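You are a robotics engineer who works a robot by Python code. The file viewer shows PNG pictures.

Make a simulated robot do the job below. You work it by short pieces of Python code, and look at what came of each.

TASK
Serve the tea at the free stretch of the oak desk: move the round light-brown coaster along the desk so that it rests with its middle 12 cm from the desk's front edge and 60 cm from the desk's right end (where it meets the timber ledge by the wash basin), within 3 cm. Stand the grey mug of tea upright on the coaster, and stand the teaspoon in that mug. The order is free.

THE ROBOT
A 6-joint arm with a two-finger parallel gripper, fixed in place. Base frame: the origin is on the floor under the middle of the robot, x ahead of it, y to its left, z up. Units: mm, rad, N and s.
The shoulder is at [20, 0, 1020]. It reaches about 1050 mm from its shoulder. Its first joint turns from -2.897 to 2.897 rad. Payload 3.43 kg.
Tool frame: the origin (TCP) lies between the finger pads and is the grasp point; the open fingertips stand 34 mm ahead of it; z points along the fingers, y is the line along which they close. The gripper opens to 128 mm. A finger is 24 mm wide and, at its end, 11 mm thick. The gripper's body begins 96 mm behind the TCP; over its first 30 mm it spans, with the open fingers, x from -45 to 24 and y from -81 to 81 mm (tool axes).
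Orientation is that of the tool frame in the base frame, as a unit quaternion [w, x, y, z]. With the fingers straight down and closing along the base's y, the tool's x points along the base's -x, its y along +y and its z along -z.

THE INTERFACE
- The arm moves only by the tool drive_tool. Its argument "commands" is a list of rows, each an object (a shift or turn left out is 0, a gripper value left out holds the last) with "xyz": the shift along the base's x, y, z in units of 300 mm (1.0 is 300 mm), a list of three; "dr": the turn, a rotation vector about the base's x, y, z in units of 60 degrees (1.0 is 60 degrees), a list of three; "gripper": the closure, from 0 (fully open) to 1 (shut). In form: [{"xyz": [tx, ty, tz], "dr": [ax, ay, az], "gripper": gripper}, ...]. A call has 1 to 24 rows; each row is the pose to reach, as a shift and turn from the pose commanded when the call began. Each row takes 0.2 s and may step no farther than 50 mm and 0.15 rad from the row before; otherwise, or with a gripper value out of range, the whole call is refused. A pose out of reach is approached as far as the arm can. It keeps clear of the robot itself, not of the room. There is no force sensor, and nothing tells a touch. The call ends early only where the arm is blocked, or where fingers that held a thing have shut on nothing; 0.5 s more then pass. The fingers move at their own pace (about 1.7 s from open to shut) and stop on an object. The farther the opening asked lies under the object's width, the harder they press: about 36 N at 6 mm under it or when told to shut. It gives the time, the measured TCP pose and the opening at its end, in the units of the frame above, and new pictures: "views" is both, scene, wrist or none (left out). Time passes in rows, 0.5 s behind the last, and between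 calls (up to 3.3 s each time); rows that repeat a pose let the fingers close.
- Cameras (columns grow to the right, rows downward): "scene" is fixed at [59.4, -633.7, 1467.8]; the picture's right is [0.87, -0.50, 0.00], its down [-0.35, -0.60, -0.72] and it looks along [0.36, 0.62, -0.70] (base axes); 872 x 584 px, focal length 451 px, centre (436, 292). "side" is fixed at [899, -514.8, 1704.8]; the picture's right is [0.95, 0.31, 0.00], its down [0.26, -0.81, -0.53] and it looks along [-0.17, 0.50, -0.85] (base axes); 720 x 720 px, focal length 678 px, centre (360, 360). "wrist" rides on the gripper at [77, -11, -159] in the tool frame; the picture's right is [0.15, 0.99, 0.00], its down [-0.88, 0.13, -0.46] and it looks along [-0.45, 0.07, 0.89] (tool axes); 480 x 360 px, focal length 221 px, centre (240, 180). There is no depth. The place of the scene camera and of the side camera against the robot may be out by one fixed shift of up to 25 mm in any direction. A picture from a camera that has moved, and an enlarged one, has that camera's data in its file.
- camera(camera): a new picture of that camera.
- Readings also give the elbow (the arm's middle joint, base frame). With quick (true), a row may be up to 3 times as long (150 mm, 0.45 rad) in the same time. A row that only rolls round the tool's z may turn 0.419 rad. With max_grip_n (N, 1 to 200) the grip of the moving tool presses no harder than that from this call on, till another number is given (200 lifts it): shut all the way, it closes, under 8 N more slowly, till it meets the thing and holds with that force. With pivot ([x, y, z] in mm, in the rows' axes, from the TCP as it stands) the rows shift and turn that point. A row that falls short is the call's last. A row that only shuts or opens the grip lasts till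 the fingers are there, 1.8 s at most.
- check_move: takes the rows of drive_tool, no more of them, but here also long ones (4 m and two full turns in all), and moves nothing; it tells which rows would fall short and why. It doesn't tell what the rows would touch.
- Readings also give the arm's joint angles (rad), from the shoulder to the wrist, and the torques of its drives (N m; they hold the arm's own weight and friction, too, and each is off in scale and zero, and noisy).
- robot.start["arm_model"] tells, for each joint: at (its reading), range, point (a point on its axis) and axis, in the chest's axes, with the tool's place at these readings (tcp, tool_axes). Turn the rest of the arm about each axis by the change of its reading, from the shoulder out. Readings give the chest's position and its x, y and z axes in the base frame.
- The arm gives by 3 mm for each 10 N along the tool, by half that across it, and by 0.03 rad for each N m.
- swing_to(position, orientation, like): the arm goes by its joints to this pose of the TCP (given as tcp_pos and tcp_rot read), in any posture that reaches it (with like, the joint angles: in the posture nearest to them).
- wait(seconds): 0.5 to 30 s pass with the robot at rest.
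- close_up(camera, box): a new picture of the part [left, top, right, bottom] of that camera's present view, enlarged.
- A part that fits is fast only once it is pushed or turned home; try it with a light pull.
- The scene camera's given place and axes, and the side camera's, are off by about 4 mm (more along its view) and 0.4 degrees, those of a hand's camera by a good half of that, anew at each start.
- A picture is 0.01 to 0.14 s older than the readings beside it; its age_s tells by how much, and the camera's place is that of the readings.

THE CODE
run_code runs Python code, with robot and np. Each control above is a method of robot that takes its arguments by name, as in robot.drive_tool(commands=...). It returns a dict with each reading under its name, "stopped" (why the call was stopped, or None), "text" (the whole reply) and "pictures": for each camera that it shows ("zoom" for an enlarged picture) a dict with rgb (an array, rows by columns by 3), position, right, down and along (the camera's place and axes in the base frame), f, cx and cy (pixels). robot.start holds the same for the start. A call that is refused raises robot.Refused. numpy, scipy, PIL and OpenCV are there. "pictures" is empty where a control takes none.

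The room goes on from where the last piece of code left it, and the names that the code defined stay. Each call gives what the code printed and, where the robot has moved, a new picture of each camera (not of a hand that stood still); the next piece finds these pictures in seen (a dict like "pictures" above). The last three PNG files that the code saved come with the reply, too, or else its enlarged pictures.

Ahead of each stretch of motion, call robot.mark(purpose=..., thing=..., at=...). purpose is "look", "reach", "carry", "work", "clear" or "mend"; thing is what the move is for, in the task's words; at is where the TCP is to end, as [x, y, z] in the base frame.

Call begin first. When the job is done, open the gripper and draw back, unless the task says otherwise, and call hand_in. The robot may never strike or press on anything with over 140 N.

Request:
begin()

```text
The code runs in /workdir/runs/start0.
t: 0.0
tcp_pos: [313.6, 388.8, 991.2]
tcp_rot: [0.0, 0.0, 1.0, -0.001]
width: 128.1
joint angles: [-0.927, 0.194, 0.0, 1.883, 0.0, 1.063, 0.927]
joint torques: [0.08, -17.92, -0.21, -10.39, -0.19, 0.01, 0.08]
elbow: [88.4, 91.8, 1402.9]
chest position: [0.1, -0.8, 1018.7]
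chest axes: [[1.0, -0.0002, -0.0002], [0.0002, 1.0, -0.0001], [0.0002, 0.0001, 1.0]]
at 0 s; pictures: scene, wrist, side
```

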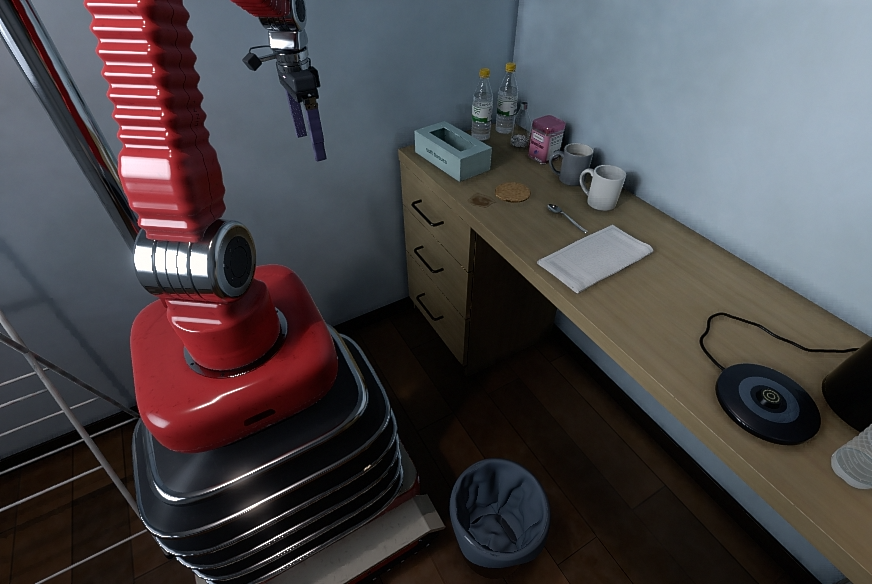

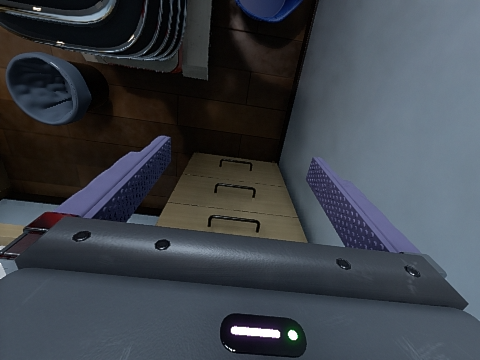

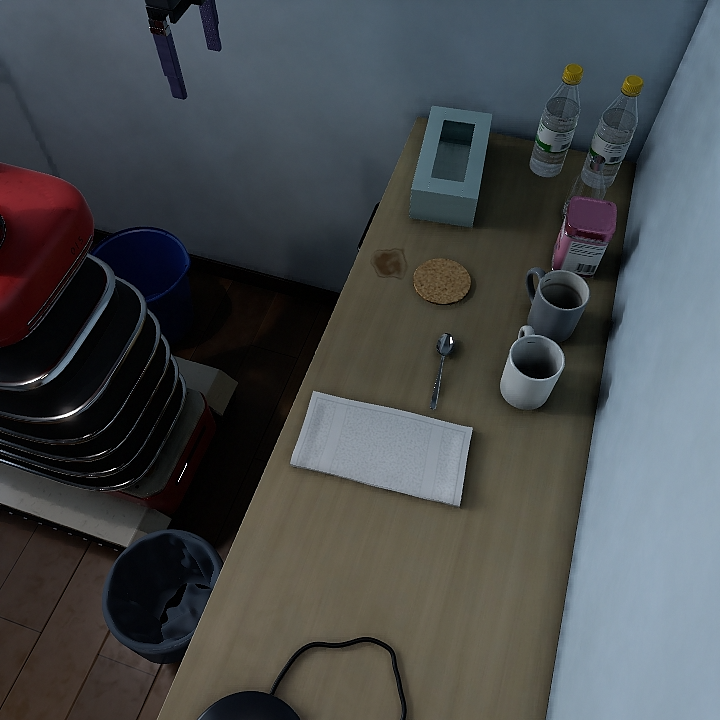

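```python
import json
s=robot.start
print({k:v for k,v in s.items() if k not in('pictures',)})
for k,p in s['pictures'].items():
    print(k,{a:(b if a!='rgb' else b.shape) for a,b in p.items()})
r=robot.close_up(camera='side',box=[380,220,620,460])
r=robot.close_up(camera='scene',box=[450,120,660,260])
r=robot.close_up(camera='scene',box=[640,320,872,584])
```

```text
{'stopped': None, 'text': 't: 0.0\ntcp_pos: [313.6, 388.8, 991.2]\ntcp_rot: [0.0, 0.0, 1.0, -0.001]\nwidth: 128.1\njoint angles: [-0.927, 0.194, 0.0, 1.883, 0.0, 1.063, 0.927]\njoint torques: [0.08, -17.92, -0.21, -10.39, -0.19, 0.01, 0.08]\nelbow: [88.4, 91.8, 1402.9]\nchest position: [0.1, -0.8, 1018.7]\nchest axes: [[1.0, -0.0002, -0.0002], [0.0002, 1.0, -0.0001], [0.0002, 0.0001, 1.0]]', 't': 0.0, 'tcp_pos': [313.6, 388.8, 991.2], 'tcp_rot': [0.0, 0.0, 1.0, -0.001], 'width': 128.1, 'joint angles': [-0.927, 0.194, 0.0, 1.883, 0.0, 1.063, 0.927], 'joint torques': [0.08, -17.92, -0.21, -10.39, -0.19, 0.01, 0.08], 'elbow': [88.4, 91.8, 1402.9], 'chest position': [0.1, -0.8, 1018.7], 'chest axes': [[1.0, -0.0002, -0.0002], [0.0002, 1.0, -0.0001], [0.0002, 0.0001, 1.0]], 'arm_model': {'at': [-0.92642, 0.19408, 0.0, 1.88373, -0.00017, 1.06256, 0.92677], 'range': [[-2.86234, 2.86234], [-1.46608, 2.05949], [0.0, 0.0], [0.03491, 2.56563], [-2.86234, 2.86234], [-2.00713, 2.00713], [-3.00197, 3.00197]], 'point': [[19.8, 0.0, -173.5], [19.8, -0.1, 1.5], [33.6, 18.4, 118.8], [89.5, 92.8, 384.7], [168.7, 198.2, 357.3], [312.1, 389.0, 224.7], [312.2, 389.1, 154.7]], 'axis': [[0.0002, 0.0001, -1.0], [-0.7995, 0.6007, -0.0001], [0.0, 0.0, 0.0], [-0.7995, 0.6007, -0.0001], [0.5252, 0.6989, -0.4855], [-0.7995, 0.6006, -0.0003], [0.001, 0.0009, -1.0]], 'slides': [False, False, False, False, False, False, False], 'tcp': [312.3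, 389.3, -26.3], 'tool_axes': [[-1.0, 0.0002, -0.001], [0.0002, 1.0, 0.0009], [0.001, 0.0009, -1.0]]}}
scene {'position': array([  59.4, -633.7, 1467.8]), 'right': array([ 0.8665, -0.4991,  0.    ]), 'down': array([-0.3477, -0.6037, -0.7174]), 'along': array([ 0.3581,  0.6216, -0.6967]), 'f': 451.1, 'cx': 436.0, 'cy': 292.0, 'age_s': 0.084, 'rgb': (584, 872, 3)}
wrist {'position': array([ 237.1,  378. , 1149.6]), 'right': array([-0.147 ,  0.9891,  0.0015]), 'down': array([0.8797, 0.1301, 0.4574]), 'along': array([ 0.4522,  0.0687, -0.8893]), 'f': 220.9, 'cx': 240.0, 'cy': 180.0, 'age_s': 0.084, 'rgb': (360, 480, 3)}
side {'position': array([ 899. , -514.8, 1704.8]), 'right': array([0.9501, 0.3118, 0.    ]), 'down': array([ 0.2642, -0.8051, -0.5311]), 'along': array([-0.1656,  0.5046, -0.8473]), 'f': 677.6, 'cx': 360.0, 'cy': 360.0, 'age_s': 0.108, 'rgb': (720, 720, 3)}
at 0 s; pictures: 002_zoom.png, 003_zoom.png, 004_zoom.png
```

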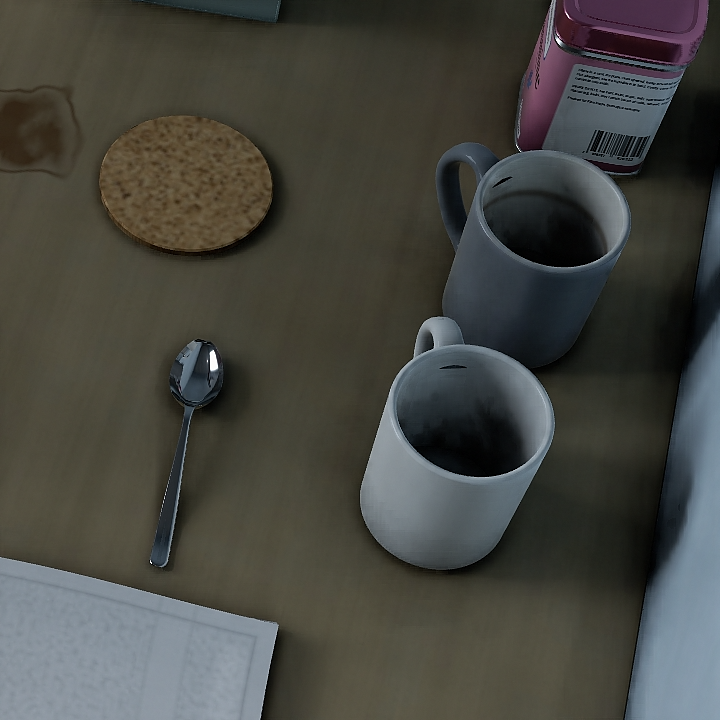

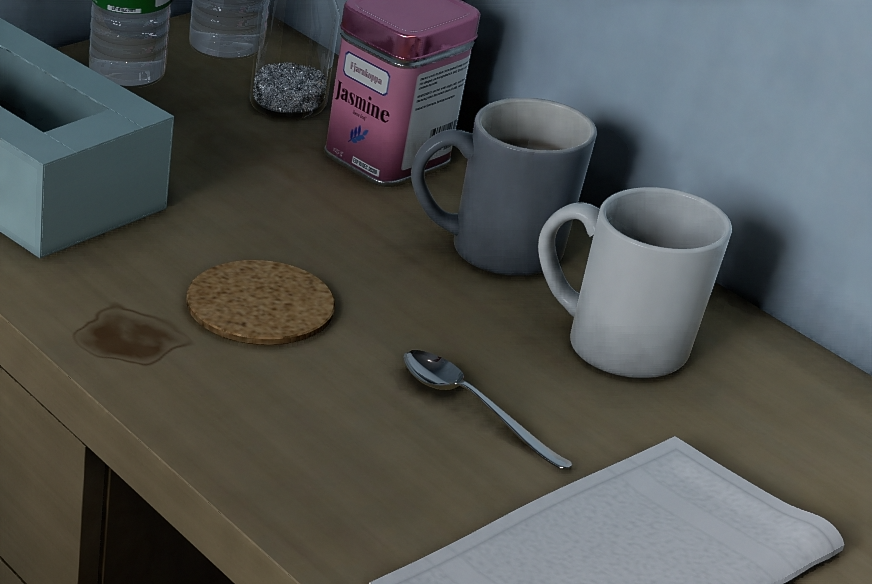

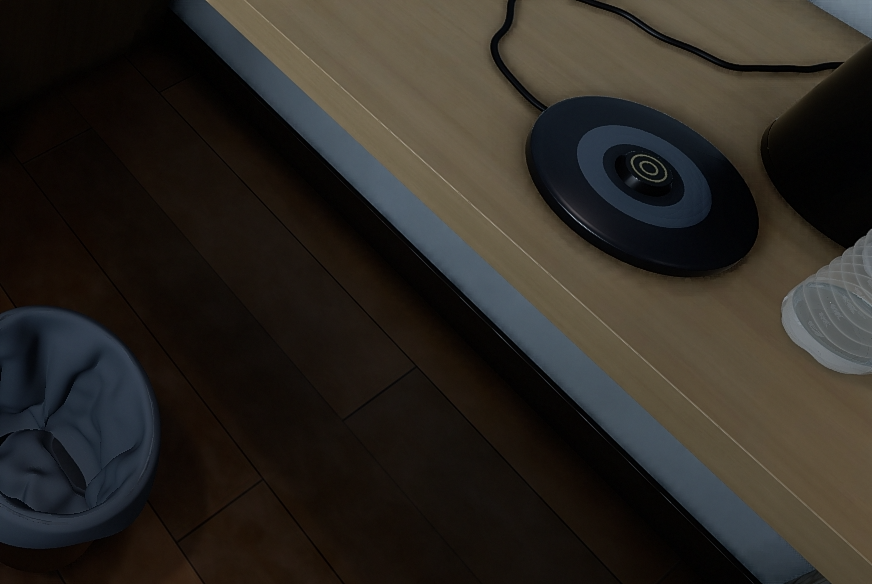

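```python
from PIL import Image
import cv2
from scipy.spatial.transform import Rotation as Rot
def ray(p,u,v):
    d=p['along']+p['right']*(u-p['cx'])/p['f']+p['down']*(v-p['cy'])/p['f']
    return np.array(p['position'],float),d/np.linalg.norm(d)
def onz(p,u,v,z):
    o,d=ray(p,u,v); return o+d*(z-o[2])/d[2]
def proj(p,X):
    d=np.array(X,float)-p['position']
    return np.array([p['cx']+p['f']*(d@p['right'])/(d@p['along']),p['cy']+p['f']*(d@p['down'])/(d@p['along'])]).T
def tri(*obs):
    A=np.zeros((3,3));b=np.zeros(3);rs=[]
    for p,u,v in obs:
        o,d=ray(p,u,v);M=np.eye(3)-np.outer(d,d);A+=M;b+=M@o;rs.append((M,o))
    X=np.linalg.solve(A,b)
    return X.round(1),[round(float(np.linalg.norm(M@(X-o))),1) for M,o in rs]
SC=s['pictures']['scene'];SI=s['pictures']['side'];W0=s['pictures']['wrist']
def zoom(c,box,name=None,gam=0.7):
    p=robot.close_up(camera=c,box=box)['pictures']['zoom']
    if name:
        Image.fromarray((255*(p['rgb']/255.)**gam).astype(np.uint8)).save(name)
    return p
zi=zoom('side',[380,220,620,460]); zc=zoom('scene',[450,120,660,260])
print({a:b for a,b in zi.items() if a!='rgb'})
print('coaster',tri((zi,185.5,183),(zc,260,299)))
print('spoon end',tri((zi,158,567),(zc,571,466)))
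print('spoon tip',tri((zi,201,339),(zc,405,353)))
print('spoon neck',tri((zi,189,408),(zc,463,383)))
print('grey rim',tri((zi,553,210),(zc,535,125)))
print('white rim',tri((zi,472,413),(zc,667,219)))
print('cloth corner',tri((zi,278,623),(zc,675,436)))
print('cloth c2',tri((SI,314,391),(SC,537.5,261)))
print('cloth c3',tri((SI,291,463),(SC,578,292)))
print('desk corner',tri((SI,417,118),(SC,398,150)))
print('tissue',tri((zi,278,21),(zc,167,208)))
a=zoom('side',[120,0,240,120],'a.png'); b=zoom('scene',[250,70,400,170],'b.png')
```

```text
{'position': array([ 899. , -514.8, 1704.8]), 'right': array([0.9501, 0.3118, 0.    ]), 'down': array([ 0.2642, -0.8051, -0.5311]), 'along': array([-0.1656,  0.5046, -0.8473]), 'f': 2032.9, 'cx': -60.0, 'cy': 420.0, 'age_s': 0.108}
coaster (array([804.3, 228. , 782.3]), [3.5, 3.5])
spoon end (array([853.6, -19.4, 782.3]), [3.9, 3.9])
spoon tip (array([840. , 120.7, 788.2]), [3.7, 3.7])
spoon neck (array([845.3,  72.3, 792.1]), [4.3, 4.3])
grey rim (array([997.7, 196.1, 874.1]), [3.0, 3.0])
white rim (array([980.2,  59.2, 875.3]), [3.3, 3.3])
cloth corner (array([919. , -36.9, 792.3]), [4.2, 4.2])
cloth c2 (array([669.9, -46.8, 783.5]), [3.8, 3.8])
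cloth c3 (array([ 679.9, -171.8,  783.2]), [4.8, 4.8])
desk corner (array([645.6, 640.5, 770.3]), [4.9, 4.9])
tissue (array([826.3, 370.6, 777.4]), [4.7, 4.7])
at 0 s; pictures: a.png, b.png
```

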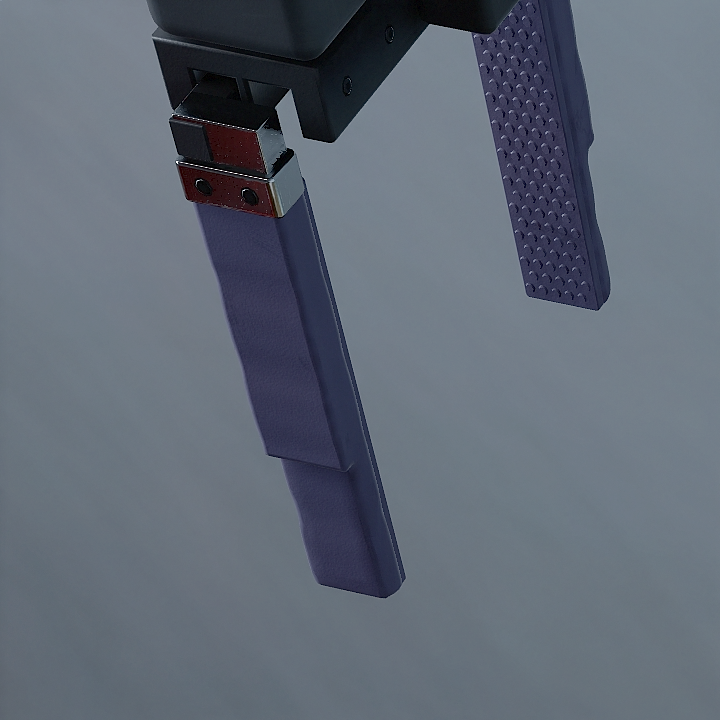

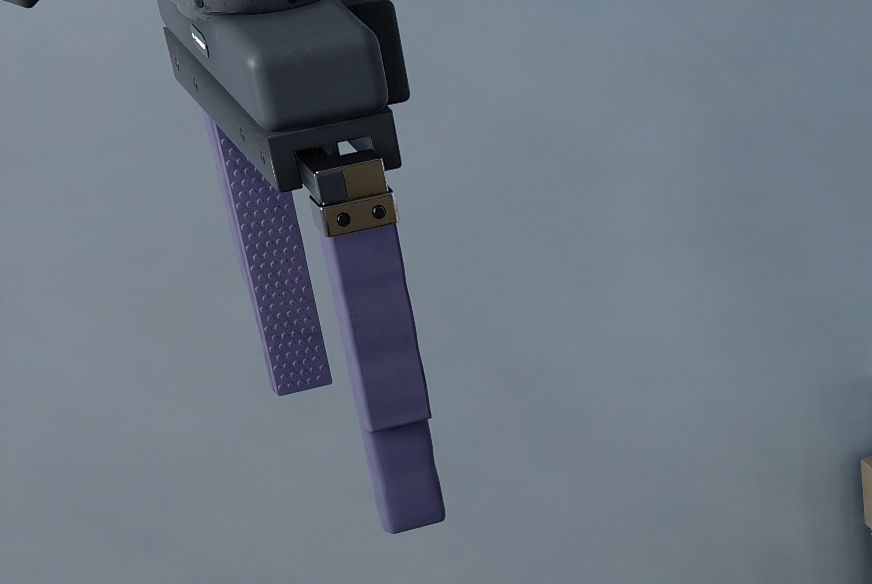

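```python
print('far finger inner -x',tri((a,526.5,296),(b,279,395.5)))
print('far finger inner +x',tri((a,599,310),(b,332,383)))
print('near outer mid',tri((a,352,591),(b,418,527)))
for nm,p in(('side',a),('scene',b)):
    for X in ([301.6,452.8,957.2],[325.6,452.8,957.2],[301.6,313.8,957.2],[325.6,313.8,957.2],[325.6,324.8,957.2]):
        print(nm,X,proj(p,X).round(1))
w=zoom('wrist',[140,130,340,280],'w.png')
for X in ([301.6,452.8,957.2],[325.6,452.8,957.2],[301.6,324.8,957.2],[325.6,324.8,957.2]): print(proj(w,X))
c=zoom('scene',[380,130,530,380],'c.png',0.5)
d=zoom('side',[330,90,510,270],'d.png')
```

```text
far finger inner -x (array([293.7, 457.8, 969.4]), [3.9, 3.9])
far finger inner +x (array([317. , 458.4, 969.3]), [3.9, 3.9])
near outer mid (array([305.3, 317.5, 969.8]), [3.6, 3.6])
side [301.6, 452.8, 957.2] [554.3 362. ]
side [325.6, 452.8, 957.2] [627.6 377.3]
side [301.6, 313.8, 957.2] [347.2 647.8]
side [325.6, 313.8, 957.2] [424.2 665.1]
side [325.6, 324.8, 957.2] [441.2 641. ]
scene [301.6, 452.8, 957.2] [301.5 414.9]
scene [325.6, 452.8, 957.2] [355.8 402.1]
scene [301.6, 313.8, 957.2] [412.5 554.8]
scene [325.6, 313.8, 957.2] [470.5 539.8]
scene [325.6, 324.8, 957.2] [460.7 528.1]
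[405.72050696  64.43267184]
[388.75607502 118.9733561 ]
[71.78634322 17.04888679]
[71.57135095 76.38001788]
at 0 s; pictures: w.png, c.png, d.png
```

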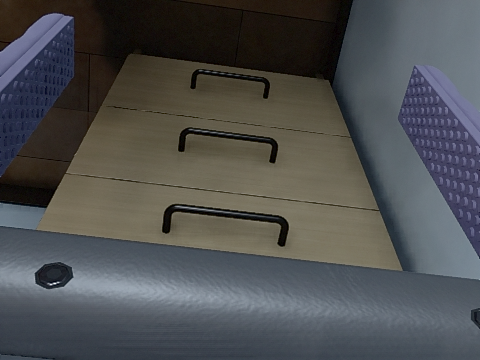

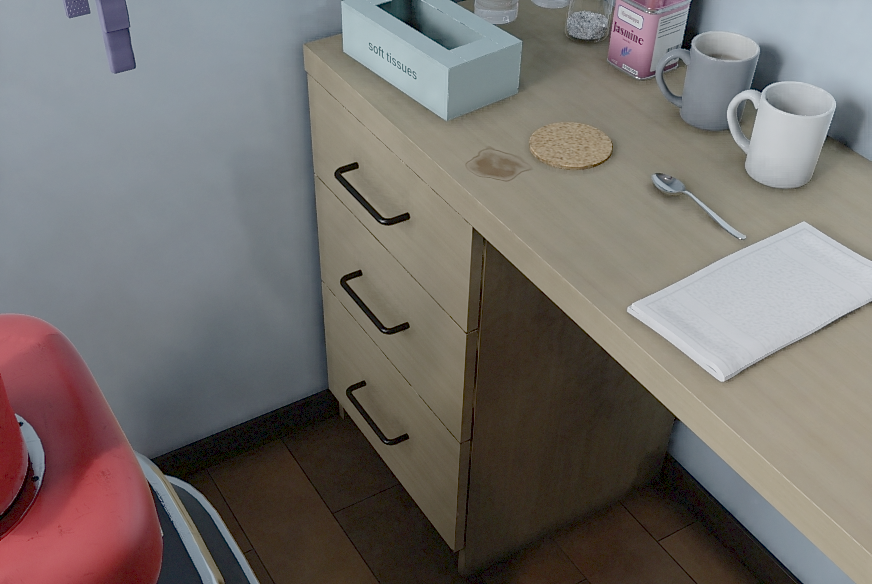

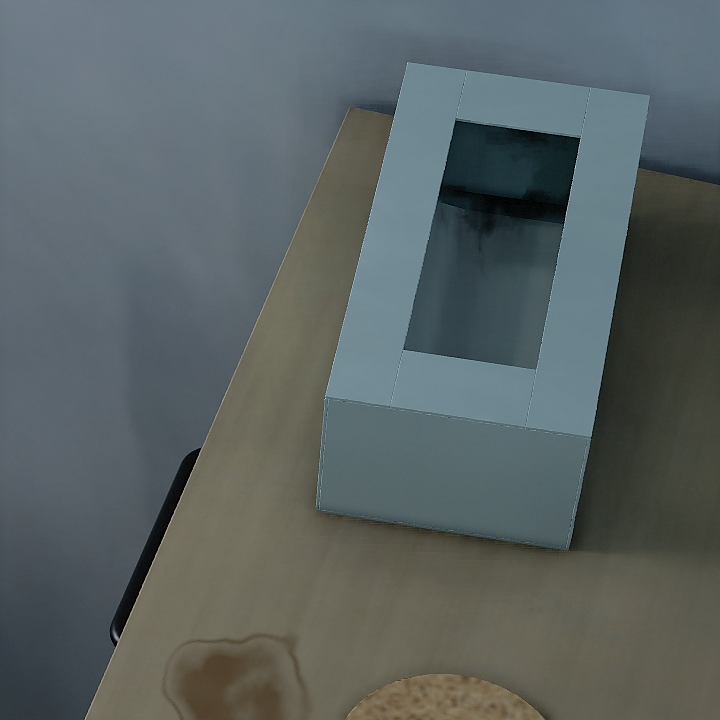

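```python
co_i=zoom('side',[385,225,505,345],'a.png'); co_c=zoom('scene',[460,160,605,257],'b.png')
sp_i=zoom('side',[385,315,505,435],'c.png')
```

```text
at 0 s; pictures: a.png, b.png, c.png
```

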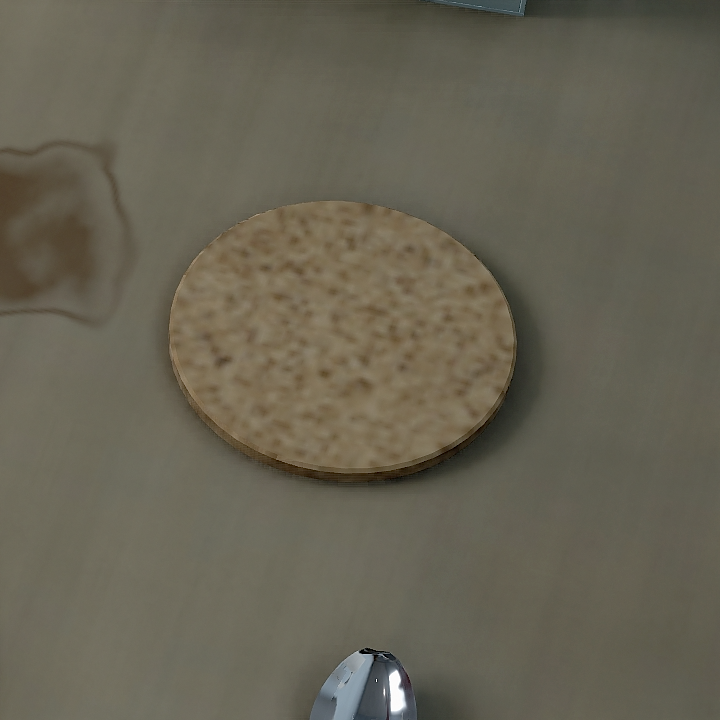

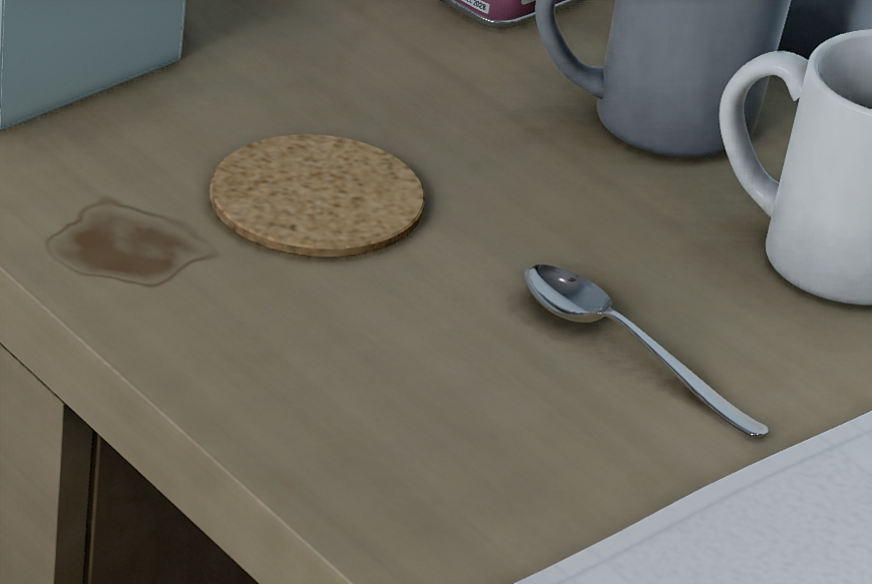

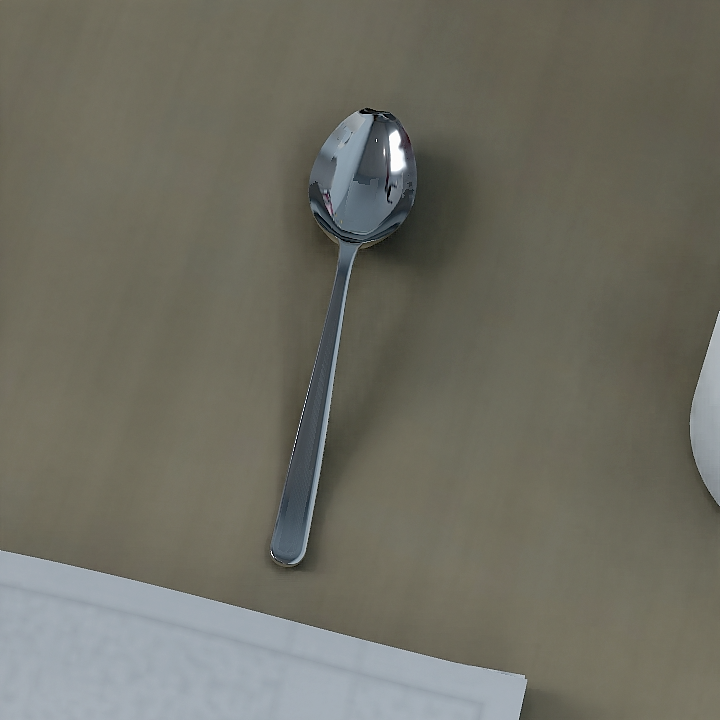

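```python
mu_i=zoom('side',[500,235,620,355],'a.png',0.55); mu_c=zoom('scene',[505,115,650,212],'b.png',0.55)
e=zoom('scene',[727,487,872,584],'c.png',0.55)
```

```text
at 0 s; pictures: a.png, b.png, c.png
```

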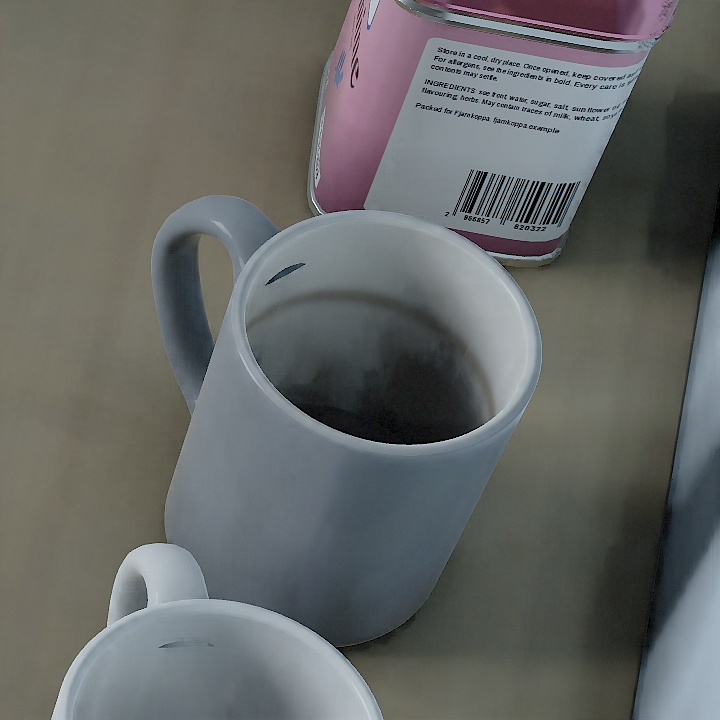

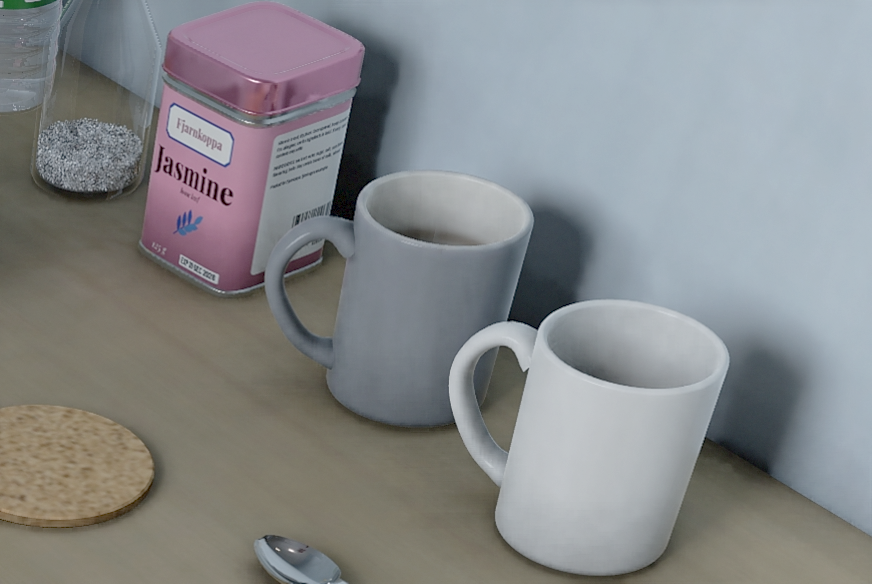

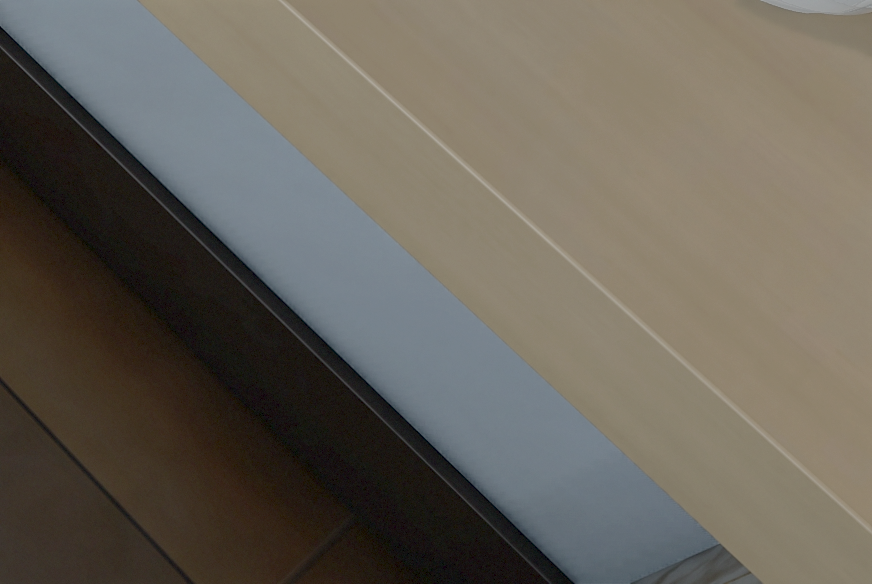

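```python
from scipy.optimize import least_squares
def circfit(obs,x0):
    def res(x):
        out=[]
        for p,pts in obs:
            for u,v in pts:
                X=onz(p,u,v,x[2]); out.append(np.hypot(*(X[:2]-x[:2]))-x[3])
        return out
    r=least_squares(res,x0); return r.x.round(1),np.abs(r.fun).max().round(1)
def circz(p,pts,z):
    P=np.array([onz(p,u,v,z)[:2] for u,v in pts])
    r=least_squares(lambda x:np.hypot(*(P-x[:2]).T)-x[2],[*P.mean(0),40]); return r.x.round(1),np.abs(r.fun).max().round(1)
cpi=[(169,335),(335,200),(516,345),(350,473),(215,237),(470,251),(470,435),(220,431)]
cpc=[(210,188),(305,134),(424,198),(330,249),(240,149),(390,156),(400,231),(240,226)]
print('coaster',circz(co_i,cpi,782),circz(co_c,cpc,782))
mpi=[(231,310),(365,210),(542,350),(410,457),(500,262),(280,232),(510,425),(290,414)]
mpc=[(356,200),(430,170),(534,220),(465,253),(500,187),(385,176),(400,241)]
print('mug',circz(mu_i,mpi,874),circz(mu_c,mpc,874))
print('handle top',tri((mu_i,215,205),(mu_c,320,220)))
print('handle root',onz(mu_i,258,243,860))
print('tin',onz(mu_i,312,215,777),onz(mu_i,550,266,777),onz(mu_c,228,297,777),onz(mu_c,322,266,777))
print('stain',tri((co_i,103,150),(co_c,110,199)),tri((co_i,98,322),(co_c,212,254)))
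print('edge side',[onz(SI,u,v,777).round(1) for u,v in[(417.5,117),(157,720)]],onz(d,351,107,777),onz(d,85,719,777))
print('edge scene',onz(e,281,0,780),onz(e,871,532,780),onz(co_c,0,267,777),onz(co_c,350,583,777))
print('wall',onz(mu_i,634,719,777),onz(mu_i,719,225,777),onz(SI,547,719,779),onz(mu_c,871,537,777))
for u,v in[(630,583),(722,544)]:
    o,dd=ray(e,u,v); print('ledge',o+dd*(1087-o[0])/dd[0])
print('cloth',[onz(SI,u,v,783).round() for u,v in[(291,463),(461,505)]])
print('cable',[onz(SI,u,v,783).round() for u,v in[(272,692),(290,660),(310,645),(365,639),(390,650),(403,710),(240,691)]])
print('kettle base',onz(SC,768,400,800),'kettle',onz(SC,823,385,780),'bottle',onz(SC,850,475,780))
```

```text
coaster (array([802.9, 233.4,  50.3]), np.float64(0.6)) (array([803.6, 223.6,  49.8]), np.float64(0.9))
mug (array([997.4, 199.9,  39.9]), np.float64(0.6)) (array([995.2, 190.6,  40.4]), np.float64(0.8))
handle top (array([949. , 226.2, 869.2]), [4.3, 4.3])
handle root [961.77144686 230.63041218 860.        ]
tin [981.151305   319.27844446 777.        ] [1050.18542466  321.83908335  777.        ] [985.59178944 309.68117237 777.        ] [1049.607776    310.81949191  777.        ]
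stain (array([719.1, 275.8, 779.4]), [4.3, 4.3]) (array([735.4, 215. , 777.2]), [3.6, 3.6])
edge side [array([645.1, 643.2, 777. ]), array([ 644.5, -528.4,  777. ])] [645.42168188 644.06302091 777.        ] [644.45154838 211.3701839  777.        ]
edge scene [ 644.68657534 -642.48236155  780.        ] [ 645.01494635 -777.44779371  780.        ] [644.18042058 249.33739778 777.        ] [644.77469184 -11.01499884 777.        ]
wall [1093.56148288  171.52105404  777.        ] [1095.10340471  352.70755076  777.        ] [1093.05352482 -380.19907625  779.        ] [1096.59361873  -10.68263715  777.        ]
ledge [1087.         -871.57327219  132.55404155]
ledge [1087.         -871.89191882  193.46424615]
cloth [array([ 678., -167.,  783.]), array([ 930., -151.,  783.])]
cable [array([ 766., -457.,  783.]), array([ 774., -416.,  783.]), array([ 792., -392.,  783.]), array([ 856., -363.,  783.]), array([ 890., -366.,  783.]), array([ 925., -426.,  783.]), array([ 728., -468.,  783.])]
kettle base [ 761.12987041 -549.31663113  800.        ] kettle [ 898.00842577 -577.54231224  780.        ] bottle [ 764.29636153 -690.35332035  780.        ]
at 0 s; pictures: none, as the robot has not moved
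```

```python
from scipy.spatial.transform import Slerp
from scipy.interpolate import PchipInterpolator, CubicSpline
AM=s['arm_model']; CH=np.array([0,0,1018.5])
def fk(q):
    R=np.eye(3);t=np.zeros(3)
    for i in range(7):
        ax=np.array(AM['axis'][i])
        if np.linalg.norm(ax)<.5: continue
        Ri=Rot.from_rotvec(ax/np.linalg.norm(ax)*(q[i]-AM['at'][i])).as_matrix();pt=np.array(AM['point'][i])
        t=t+R@(pt-Ri@pt);R=R@Ri
    return R@np.array(AM['tcp'])+t+CH, Rot.from_matrix(R@np.array(AM['tool_axes']).T)
IDX=[0,1,3,4,5,6]
def ik(p,R,q0):
    q0=np.array(q0,float)
    def f(x):
        q=q0.copy();q[IDX]=x;P,Q=fk(q)
        return np.r_[P-p,300*(Q*R.inv()).as_rotvec()]
    lo=np.array(AM['range'])[IDX,0];hi=np.array(AM['range'])[IDX,1];lo[2]=0.2
    r=least_squares(f,np.clip(q0[IDX],lo+1e-4,hi-1e-4),bounds=(lo,hi));q=q0.copy();q[IDX]=r.x
    return q,np.linalg.norm(r.fun)
RD=Rot.from_quat([0,1,0,0])
def ori(yaw,lean,roll=0): return Rot.from_euler('z',yaw,degrees=True)*Rot.from_euler('y',-lean,degrees=True)*RD*Rot.from_euler('z',roll,degrees=True)
def q2R(q): return Rot.from_quat([q[1],q[2],q[3],q[0]])
CMD={'p':np.array([313.0,389.0,991.7]),'R':RD,'g':0.0,'q':s['joint angles']}
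LOG=[]
def gw(w): return float(np.clip(1-w/128.,0,1))
def plan(wps,step=42,astep=0.13,start=None,ramp=3):
    P=[CMD['p'] if start is None else start[0]]+[np.array(w[0],float) for w in wps]
    Rs=[CMD['R'] if start is None else start[1]]+[w[1] for w in wps]
    c=[0]
    for i in range(1,len(P)): c.append(c[-1]+max(np.linalg.norm(P[i]-P[i-1])/step,(Rs[i]*Rs[i-1].inv()).magnitude()/astep,1e-3))
    fp=PchipInterpolator(c,np.array(P)); fr=PchipInterpolator(c,np.array([(r*Rs[0].inv()).as_rotvec() for r in Rs]))
    u=np.linspace(0,c[-1],600);pp=fp(u);rr=Rot.from_rotvec(fr(u))
    ds=np.maximum(np.linalg.norm(np.diff(pp,axis=0),axis=1)/step,(rr[1:]*rr[:-1].inv()).magnitude()/astep)+1e-9
    S=np.r_[0,np.cumsum(ds)]
    n=1
    while True:
        k=np.arange(n)+.5;v=np.minimum(1,np.minimum(k,n-k)/ramp)
        if v.sum()>=S[-1]: break
        n+=1
    uu=np.interp(np.cumsum(v)/v.sum()*S[-1],S,u)
    return [(fp(x),Rot.from_rotvec(fr(x))*Rs[0]) for x in uu]
def rows(path,g=None,gspan=(0,1)):
    out=[]
    for i,(p,R) in enumerate(path):
        r={'xyz':((p-CMD['p'])/300).tolist(),'dr':((R*CMD['R'].inv()).as_rotvec()/np.radians(60)).tolist()}
        if g is not None and (i+1)/len(path)>=gspan[0]: r['gripper']=g
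        out.append(r)
    return out
def joints(path,q=None,every=2):
    q=CMD['q'] if q is None else q
    for i,(p,R) in enumerate(path):
        q,er=ik(p,R,q)
        if i%every==0 or i==len(path)-1: print(i,p.round(),np.round(q[IDX],2),round(er,1))
    return q
def report(r):
    global last
    last=r;CMD['q']=r['joint angles'];LOG.append((CMD['p'].copy(),CMD['R'],r))
    P,Q=fk(r['joint angles'])
    print('t',r['t'],'stop',r['stopped'],'cmd',CMD['p'].round(1),'tcp',r['tcp_pos'],'fk',P.round(1),'rot err',np.degrees((q2R(r['tcp_rot'])*CMD['R'].inv()).as_rotvec()).round(2),'w',r['width'])
    print('  q',r['joint angles'],'tau',r['joint torques'])
def go(path,g=None,gspan=(0,1),**kw):
    assert len(path)<=24,len(path)
    r=robot.drive_tool(commands=rows(path,g,gspan),**kw)
    CMD['p'],CMD['R']=path[-1]
    if g is not None: CMD['g']=g
    report(r)
    if r['stopped']: print(r['text'])
    return r
def grip(g,**kw):
    r=robot.drive_tool(commands=[{'gripper':g}],**kw);CMD['g']=g;report(r);return r
for lean in (4,5,6,7,8,10):
    R=ori(15.7,lean);p=np.array([811,223,767])-R.apply([0,0,34])
    print(lean,np.round(ik(p,R,CMD['q'])[0],2),robot.check_move(commands=rows([(p,R)]))['text'])
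```

```text
4 [-0.27  1.38  0.    0.31 -0.    1.39  0.  ] every row is in reach
5 [-0.27  1.31  0.    0.45 -0.    1.3   0.  ] every row is in reach
6 [-0.27  1.27  0.    0.53 -0.    1.24  0.  ] every row is in reach
7 [-0.27  1.23  0.    0.6  -0.    1.19  0.  ] every row is in reach
8 [-0.27  1.2   0.    0.66 -0.    1.14  0.  ] every row is in reach
10 [-0.27  1.16  0.    0.76 -0.    1.06  0.  ] every row is in reach
at 0 s; pictures: scene, wrist, side
```

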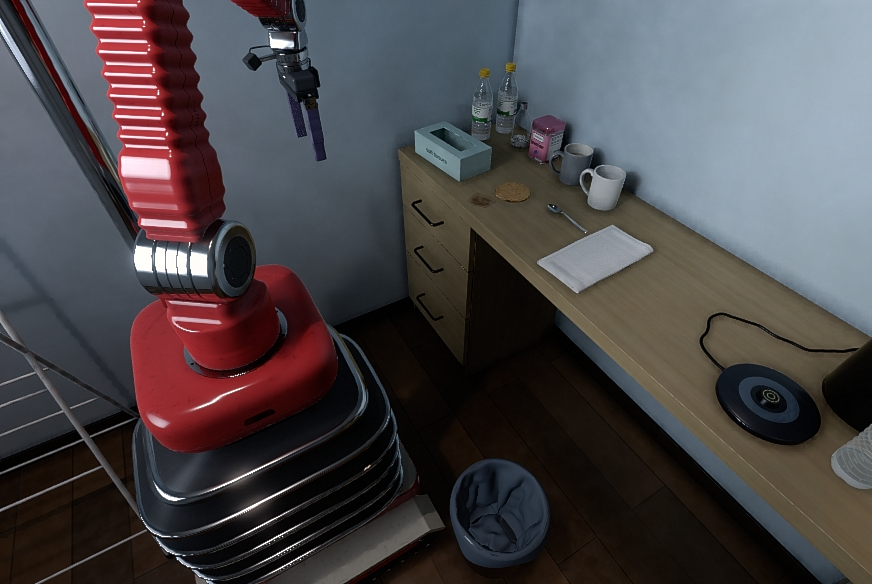

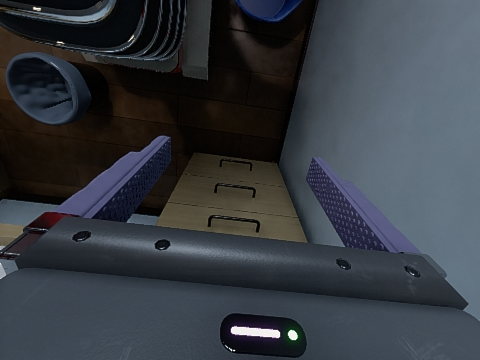

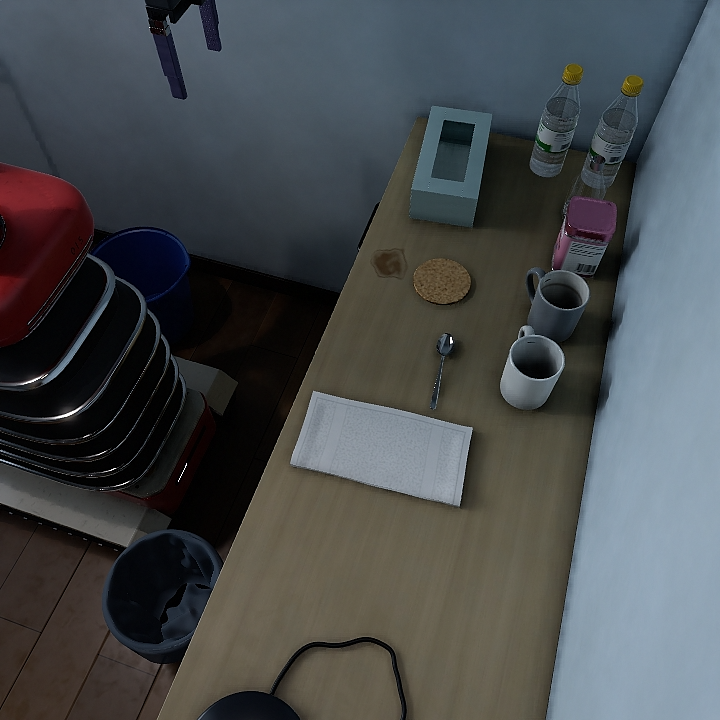

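```python
Rc=ori(15.7,5.5)
pc=np.array([811,223,767])-Rc.apply([0,0,34])
pre=pc-Rc.apply([0,0,35])
path=plan([([735,245,900],ori(14,5)),(pre,Rc)],step=46)
joints(path,every=4)
robot.mark(purpose='reach',thing='coaster',at=pc.tolist())
r=go(path)
f1_i=zoom('side',[385,215,505,335],'a.png'); f1_c=zoom('scene',[440,130,585,227],'b.png'); f1_w=zoom('wrist',[140,70,340,220],'c.png')
```

```text
0 [320. 387. 992.] [-0.91  0.2   1.88 -0.    1.06  0.91] 0.0
4 [454. 341. 982.] [-0.67  0.34  1.71 -0.02  1.06  0.59] 0.0
8 [613. 287. 946.] [-0.46  0.61  1.39 -0.02  1.08  0.28] 0.0
12 [762. 236. 881.] [-0.31  1.01  0.83 -0.01  1.21  0.05] 0.0
15 [805. 221. 836.] [-0.27  1.23  0.51 -0.    1.3   0.  ] 0.0
t 4.3 stop None cmd [804.6 221.2 835.7] tcp [803.2, 220.0, 837.7] fk [802.3 220.7 839.2] rot err [ 0.15  0.2  -0.27] w 128.1
  q [-0.274, 1.213, 0.0, 0.539, 0.003, 1.295, 0.003] tau [-0.12, -35.12, -0.22, -10.92, -0.19, -0.05, 0.14]
at 4 s; pictures: scene, wrist, side, a.png, b.png, c.png
```

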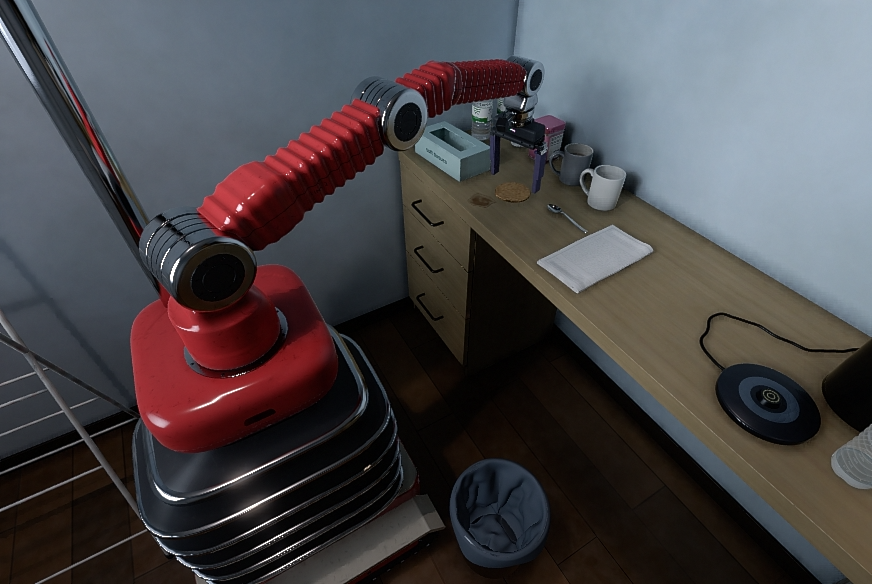

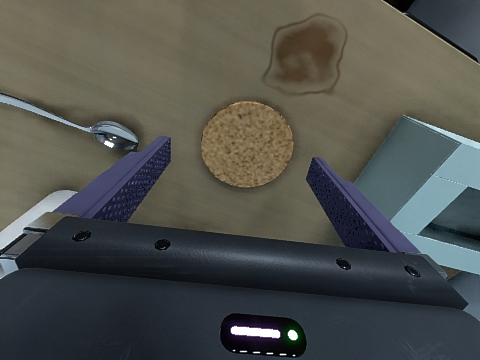

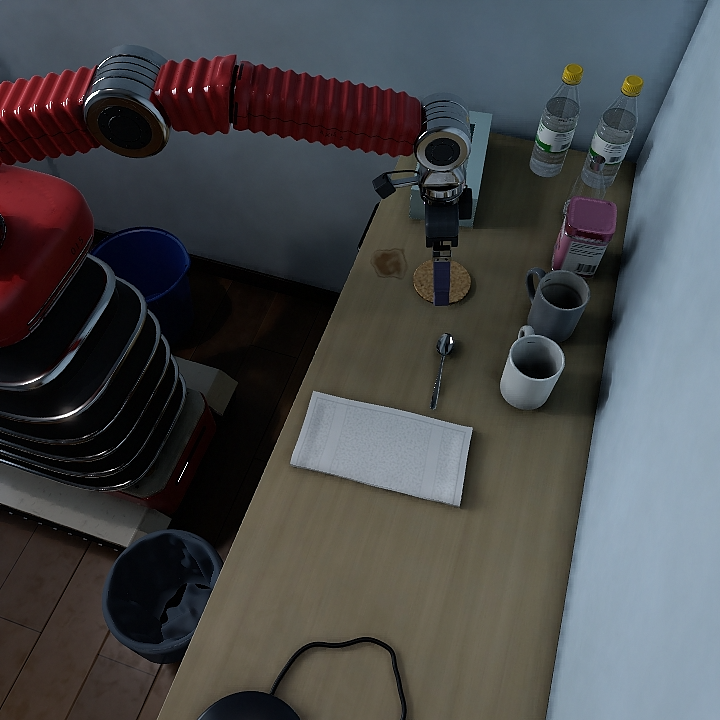

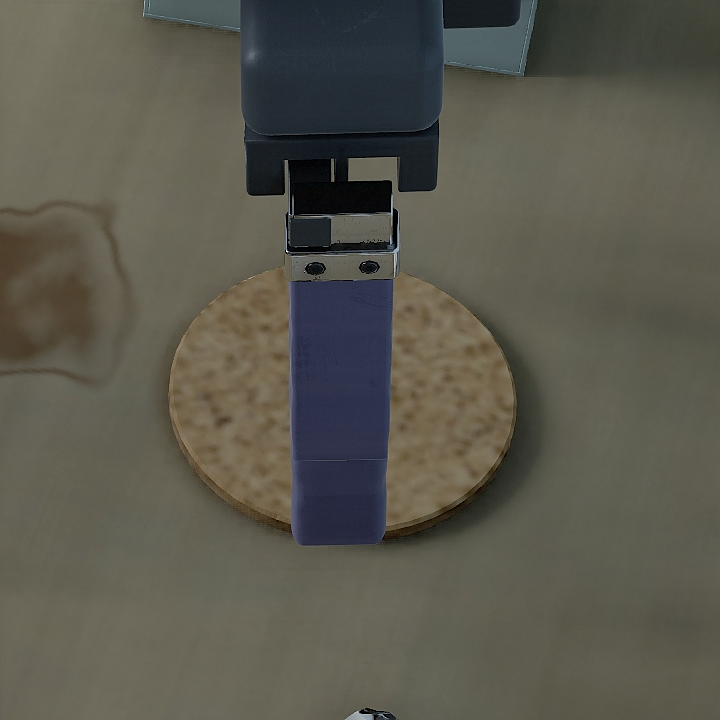

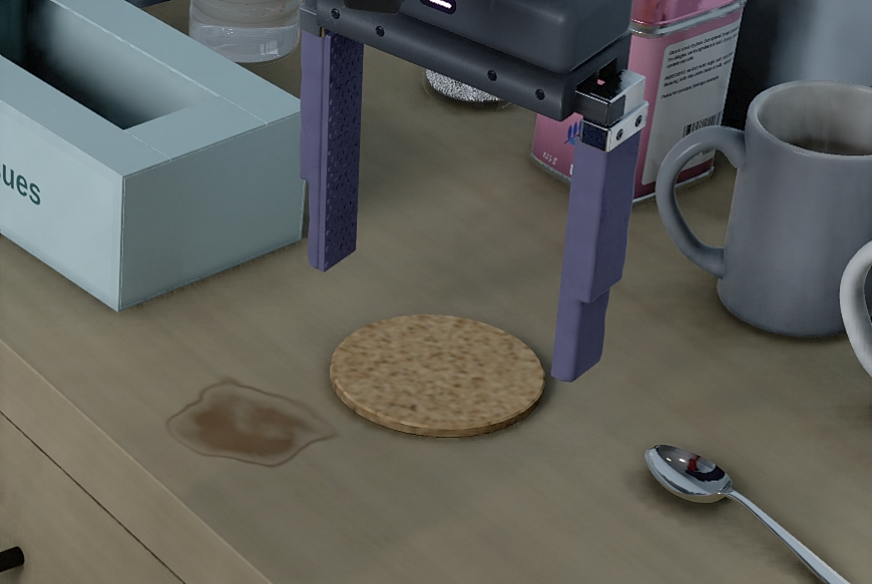

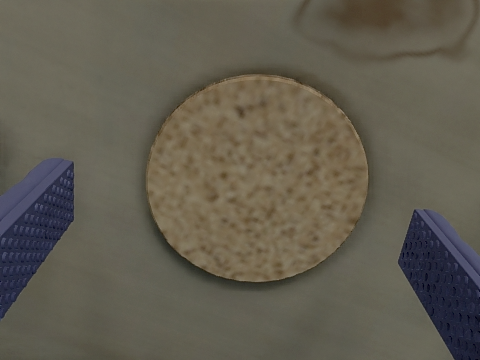

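```python
W1=seen['wrist']; r1=last
w_sp=zoom('wrist',[0,60,160,180],'a.png'); w_st=zoom('wrist',[250,0,450,150],'b.png'); w_co=zoom('wrist',[185,97,313,193],'c.png')
```

```text
at 4 s; pictures: a.png, b.png, c.png
```

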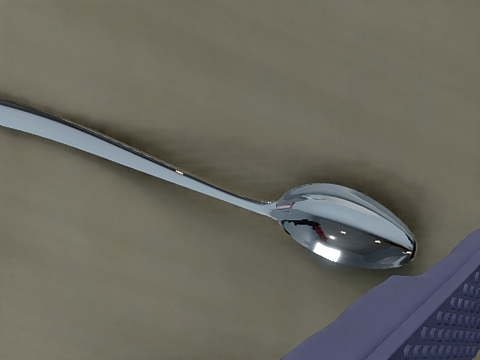

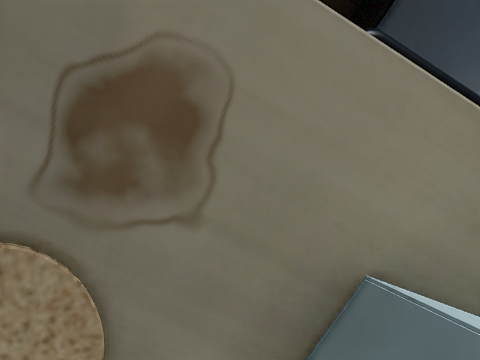

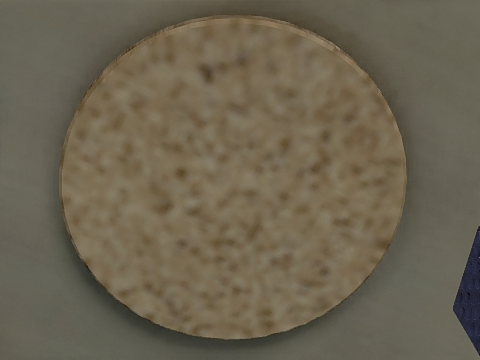

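```python
POSES=[(np.array(s['tcp_pos']),q2R(s['tcp_rot'])),(np.array(r1['tcp_pos']),q2R(r1['tcp_rot']))]
# nominal wrist mount from both pictures
def mount(W,T): return T[1].inv().apply(W['position']-T[0]), T[1].inv()*Rot.from_matrix(np.c_[W['right'],W['down'],W['along']])
print(mount(W0,POSES[0])[0],mount(W1,POSES[1])[0]); MP,MR=mount(W1,POSES[1])
# observations: (cam, pose index, picture, u, v, point name)
OBS=[]
def ob(n,*l):
    for c_,k,p,u,v in l: OBS.append((c_,k,p,u,v,n))
ob('T_f1',('i',0,a,526.5,296),('c',0,b,279,395.5),('c',1,f1_c,324,272),('w',1,f1_w,415,209.5))
ob('T_f2',('i',0,a,599,310),('c',0,b,332,383),('c',1,f1_c,356,251),('w',1,f1_w,398.5,262))
ob('T_n1',('w',1,f1_w,73.5,162)); ob('T_n2',('w',1,f1_w,74,220),('i',0,a,406,580))
ob('T_s1',('i',0,a,203,187),('c',0,b,343.5,219),('i',1,f1_i,315,268.5),('c',1,f1_c,619,134))
ob('T_s2',('i',0,a,250,197),('c',0,b,379,212),('i',1,f1_i,369,267),('c',1,f1_c,638.5,121))
ob('T_o',('i',0,a,352,591),('c',0,b,418,527),('i',1,f1_i,340,545),('c',1,f1_c,586,371))
ob('spot',('i',0,co_i,222,360),('c',0,co_c,290,227),('w',1,w_co,207,73))
ob('D_st1',('i',0,co_i,103,150),('c',0,co_c,110,200),('w',1,w_st,197,221))
ob('D_st2',('i',0,co_i,98,322),('c',0,co_c,214,254),('w',1,w_st,33,192))
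ob('neck',('i',0,sp_i,349,246),('c',0,co_c,609,312),('w',1,w_sp,272,210))
ob('tip',('i',0,sp_i,376,109),('c',0,co_c,530,267),('w',1,w_sp,416,252))
ob('tb1',('i',0,d,326,397),('c',0,f1_c,123,176))
ob('tb2',('i',0,d,591,436),('c',0,zc,173,116))
ob('D_tb3',('i',0,d,316.5,511),('c',0,f1_c,118,310),('w',1,w_st,366,276))
ob('D_tb4',('i',0,f1_i,524,75),('c',0,co_c,182,59))
ob('D_corner',('i',0,d,351,107),('c',0,c,304,44))
ob('cloth',('i',0,sp_i,527,676),('c',0,zc,675,436))
TP={'T_f1':([11,64,34],[1,.3,.3]),'T_f2':([-11,64,34],[1,.3,.3]),'T_n1':([11,-64,34],[1,.3,.3]),'T_n2':([-11,-64,34],[1,.3,.3]),'T_s1':([6.7,-82,-70],[1,10,20]),'T_s2':([-6.7,-82,-70],[1,10,20]),'T_o':([0,-75,34],[.5,1,.5])}
EDGE=[('i',0,SI,157,720),('i',0,d,351,107),('i',0,d,85,719),('c',0,e,281,0),('c',0,e,871,532),('c',0,co_c,0,267),('c',0,co_c,350,583),('w',1,w_st,318,0),('w',1,w_st,479,105)]
cpw=[(60,185),(235,15),(407,175),(230,339),(113,60),(357,63),(356,288),(110,297)]
CIRC=[('i',0,co_i,*x) for x in cpi]+[('c',0,co_c,*x) for x in cpc]+[('w',1,w_co,*x) for x in cpw]
def fix(c_,k,p,x=None,T=None):
    x=XB if x is None else x
    q={n:p[n] for n in('f','cx','cy')}
    if 'rgb' in p: q['rgb']=p['rgb']
    if c_=='w':
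        P,R=pose(k,x) if T is None else T;pos=P+R.apply(MP+x[12:15]);M=(R*Rot.from_rotvec(x[15:18]/1000)*MR).as_matrix()
    else:
        o=0 if c_=='c' else 6
        pos=p['position']+x[o:o+3]+x[18:21];M=Rot.from_rotvec(x[o+3:o+6]/1000).as_matrix()@np.c_[p['right'],p['down'],p['along']]
    q.update(position=pos,right=M[:,0],down=M[:,1],along=M[:,2]);return q
def pose(k,x): 
    o=27+6*k;return POSES[k][0]+x[o:o+3],Rot.from_rotvec(x[o+3:o+6]/1000)*POSES[k][1]
def bundle():
    global XB,PT
    names=sorted({o[5] for o in OBS});n0=27+6*len(POSES)
    x0=np.zeros(n0+3*len(names));x0[21:27]=[764,653,811,223,770,50]
    for j,n in enumerate(names):
        x0[n0+3*j:n0+3*j+3]=TP[n][0] if n in TP else tri(*[(o[2],o[3],o[4]) for o in OBS if o[5]==n])[0]
    def res(x):
        out=[x[0:3]/3,x[3:6]/5,x[6:9]/3,x[9:12]/5,x[12:15]/2,x[15:18]/3,x[18:21]/15]
        for k in range(len(POSES)): out+=[x[27+6*k:30+6*k]/.6,x[30+6*k:33+6*k]/3]
        pt={n:x[n0+3*j:n0+3*j+3] for j,n in enumerate(names)}
        for n in names:
            if n in TP: out.append((pt[n]-TP[n][0])/TP[n][1])
            if n[:2]=='D_': out.append([(pt[n][2]-x[21])/.5])
        for c_,k,p,u,v,n in OBS:
            X=pt[n]
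            if n in TP: P,R=pose(k,x);X=P+R.apply(X)
            out.append((proj(fix(c_,k,p,x),X)-[u,v])/1.5)
        for c_,k,p,u,v in EDGE: out.append([(onz(fix(c_,k,p,x),u,v,x[21])[0]-x[22])/1.2])
        for c_,k,p,u,v in CIRC: out.append([(np.hypot(*(onz(fix(c_,k,p,x),u,v,x[25])[:2]-x[23:25]))-x[26])/.7])
        return np.concatenate(out)
    r=least_squares(res,x0,loss='soft_l1');XB=r.x
    sd=np.sqrt(np.diag(np.linalg.inv(r.jac.T@r.jac)))
    PT={n:XB[n0+3*j:n0+3*j+3] for j,n in enumerate(names)}
    np.set_printoptions(suppress=True,precision=2,linewidth=150)
    print('cost',r.cost,'max',np.abs(r.fun).max());print(XB[:21]);print('desk z, edge x, coaster',XB[21:27],sd[21:27]);print(XB[27:n0].reshape(-1,6))
    for n in names: print(n,PT[n])
bundle()
```

```text
[  76.5         -11.11677808 -158.37808322] [  75.53682571   -9.93107067 -157.86317429]
cost 21.42009539657601 max 2.501768229578545
[  1.16   1.3   -0.76   2.53   4.97  -0.51  -0.75  -1.02   0.31  -6.3    2.13   2.48  -0.39  -2.44   2.08   0.65   0.47   1.64  10.7    6.08 -15.23]
desk z, edge x, coaster [762.47 651.88 809.4  228.55 767.42  49.75] [0.9  0.84 0.83 0.79 0.9  0.21]
[[ 0.1  -0.04 -0.11  1.72 -0.53 -1.87]
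 [-0.12  0.03  0.12 -1.55  0.76  0.79]]
D_corner [652.45 633.74 762.43]
D_st1 [724.33 277.99 762.55]
D_st2 [741.14 214.7  762.56]
D_tb3 [713.98 356.73 762.5 ]
D_tb4 [830.77 369.12 762.5 ]
T_f1 [11.78 64.14 33.95]
T_f2 [-11.23  64.2   33.99]
T_n1 [ 11.63 -64.12  33.98]
T_n2 [-11.4  -64.19  34.16]
T_o [ -0.14 -74.77  33.66]
T_s1 [  6.57 -81.69 -89.26]
T_s2 [ -6.53 -81.63 -89.09]
cloth [925.08 -33.39 774.98]
neck [851.08  75.82 774.47]
spot [779.59 207.91 768.36]
tb1 [714.05 356.96 833.55]
tb2 [830.24 370.15 833.24]
tip [846.96 122.01 772.87]
at 4 s; pictures: none, as the robot has not moved
```

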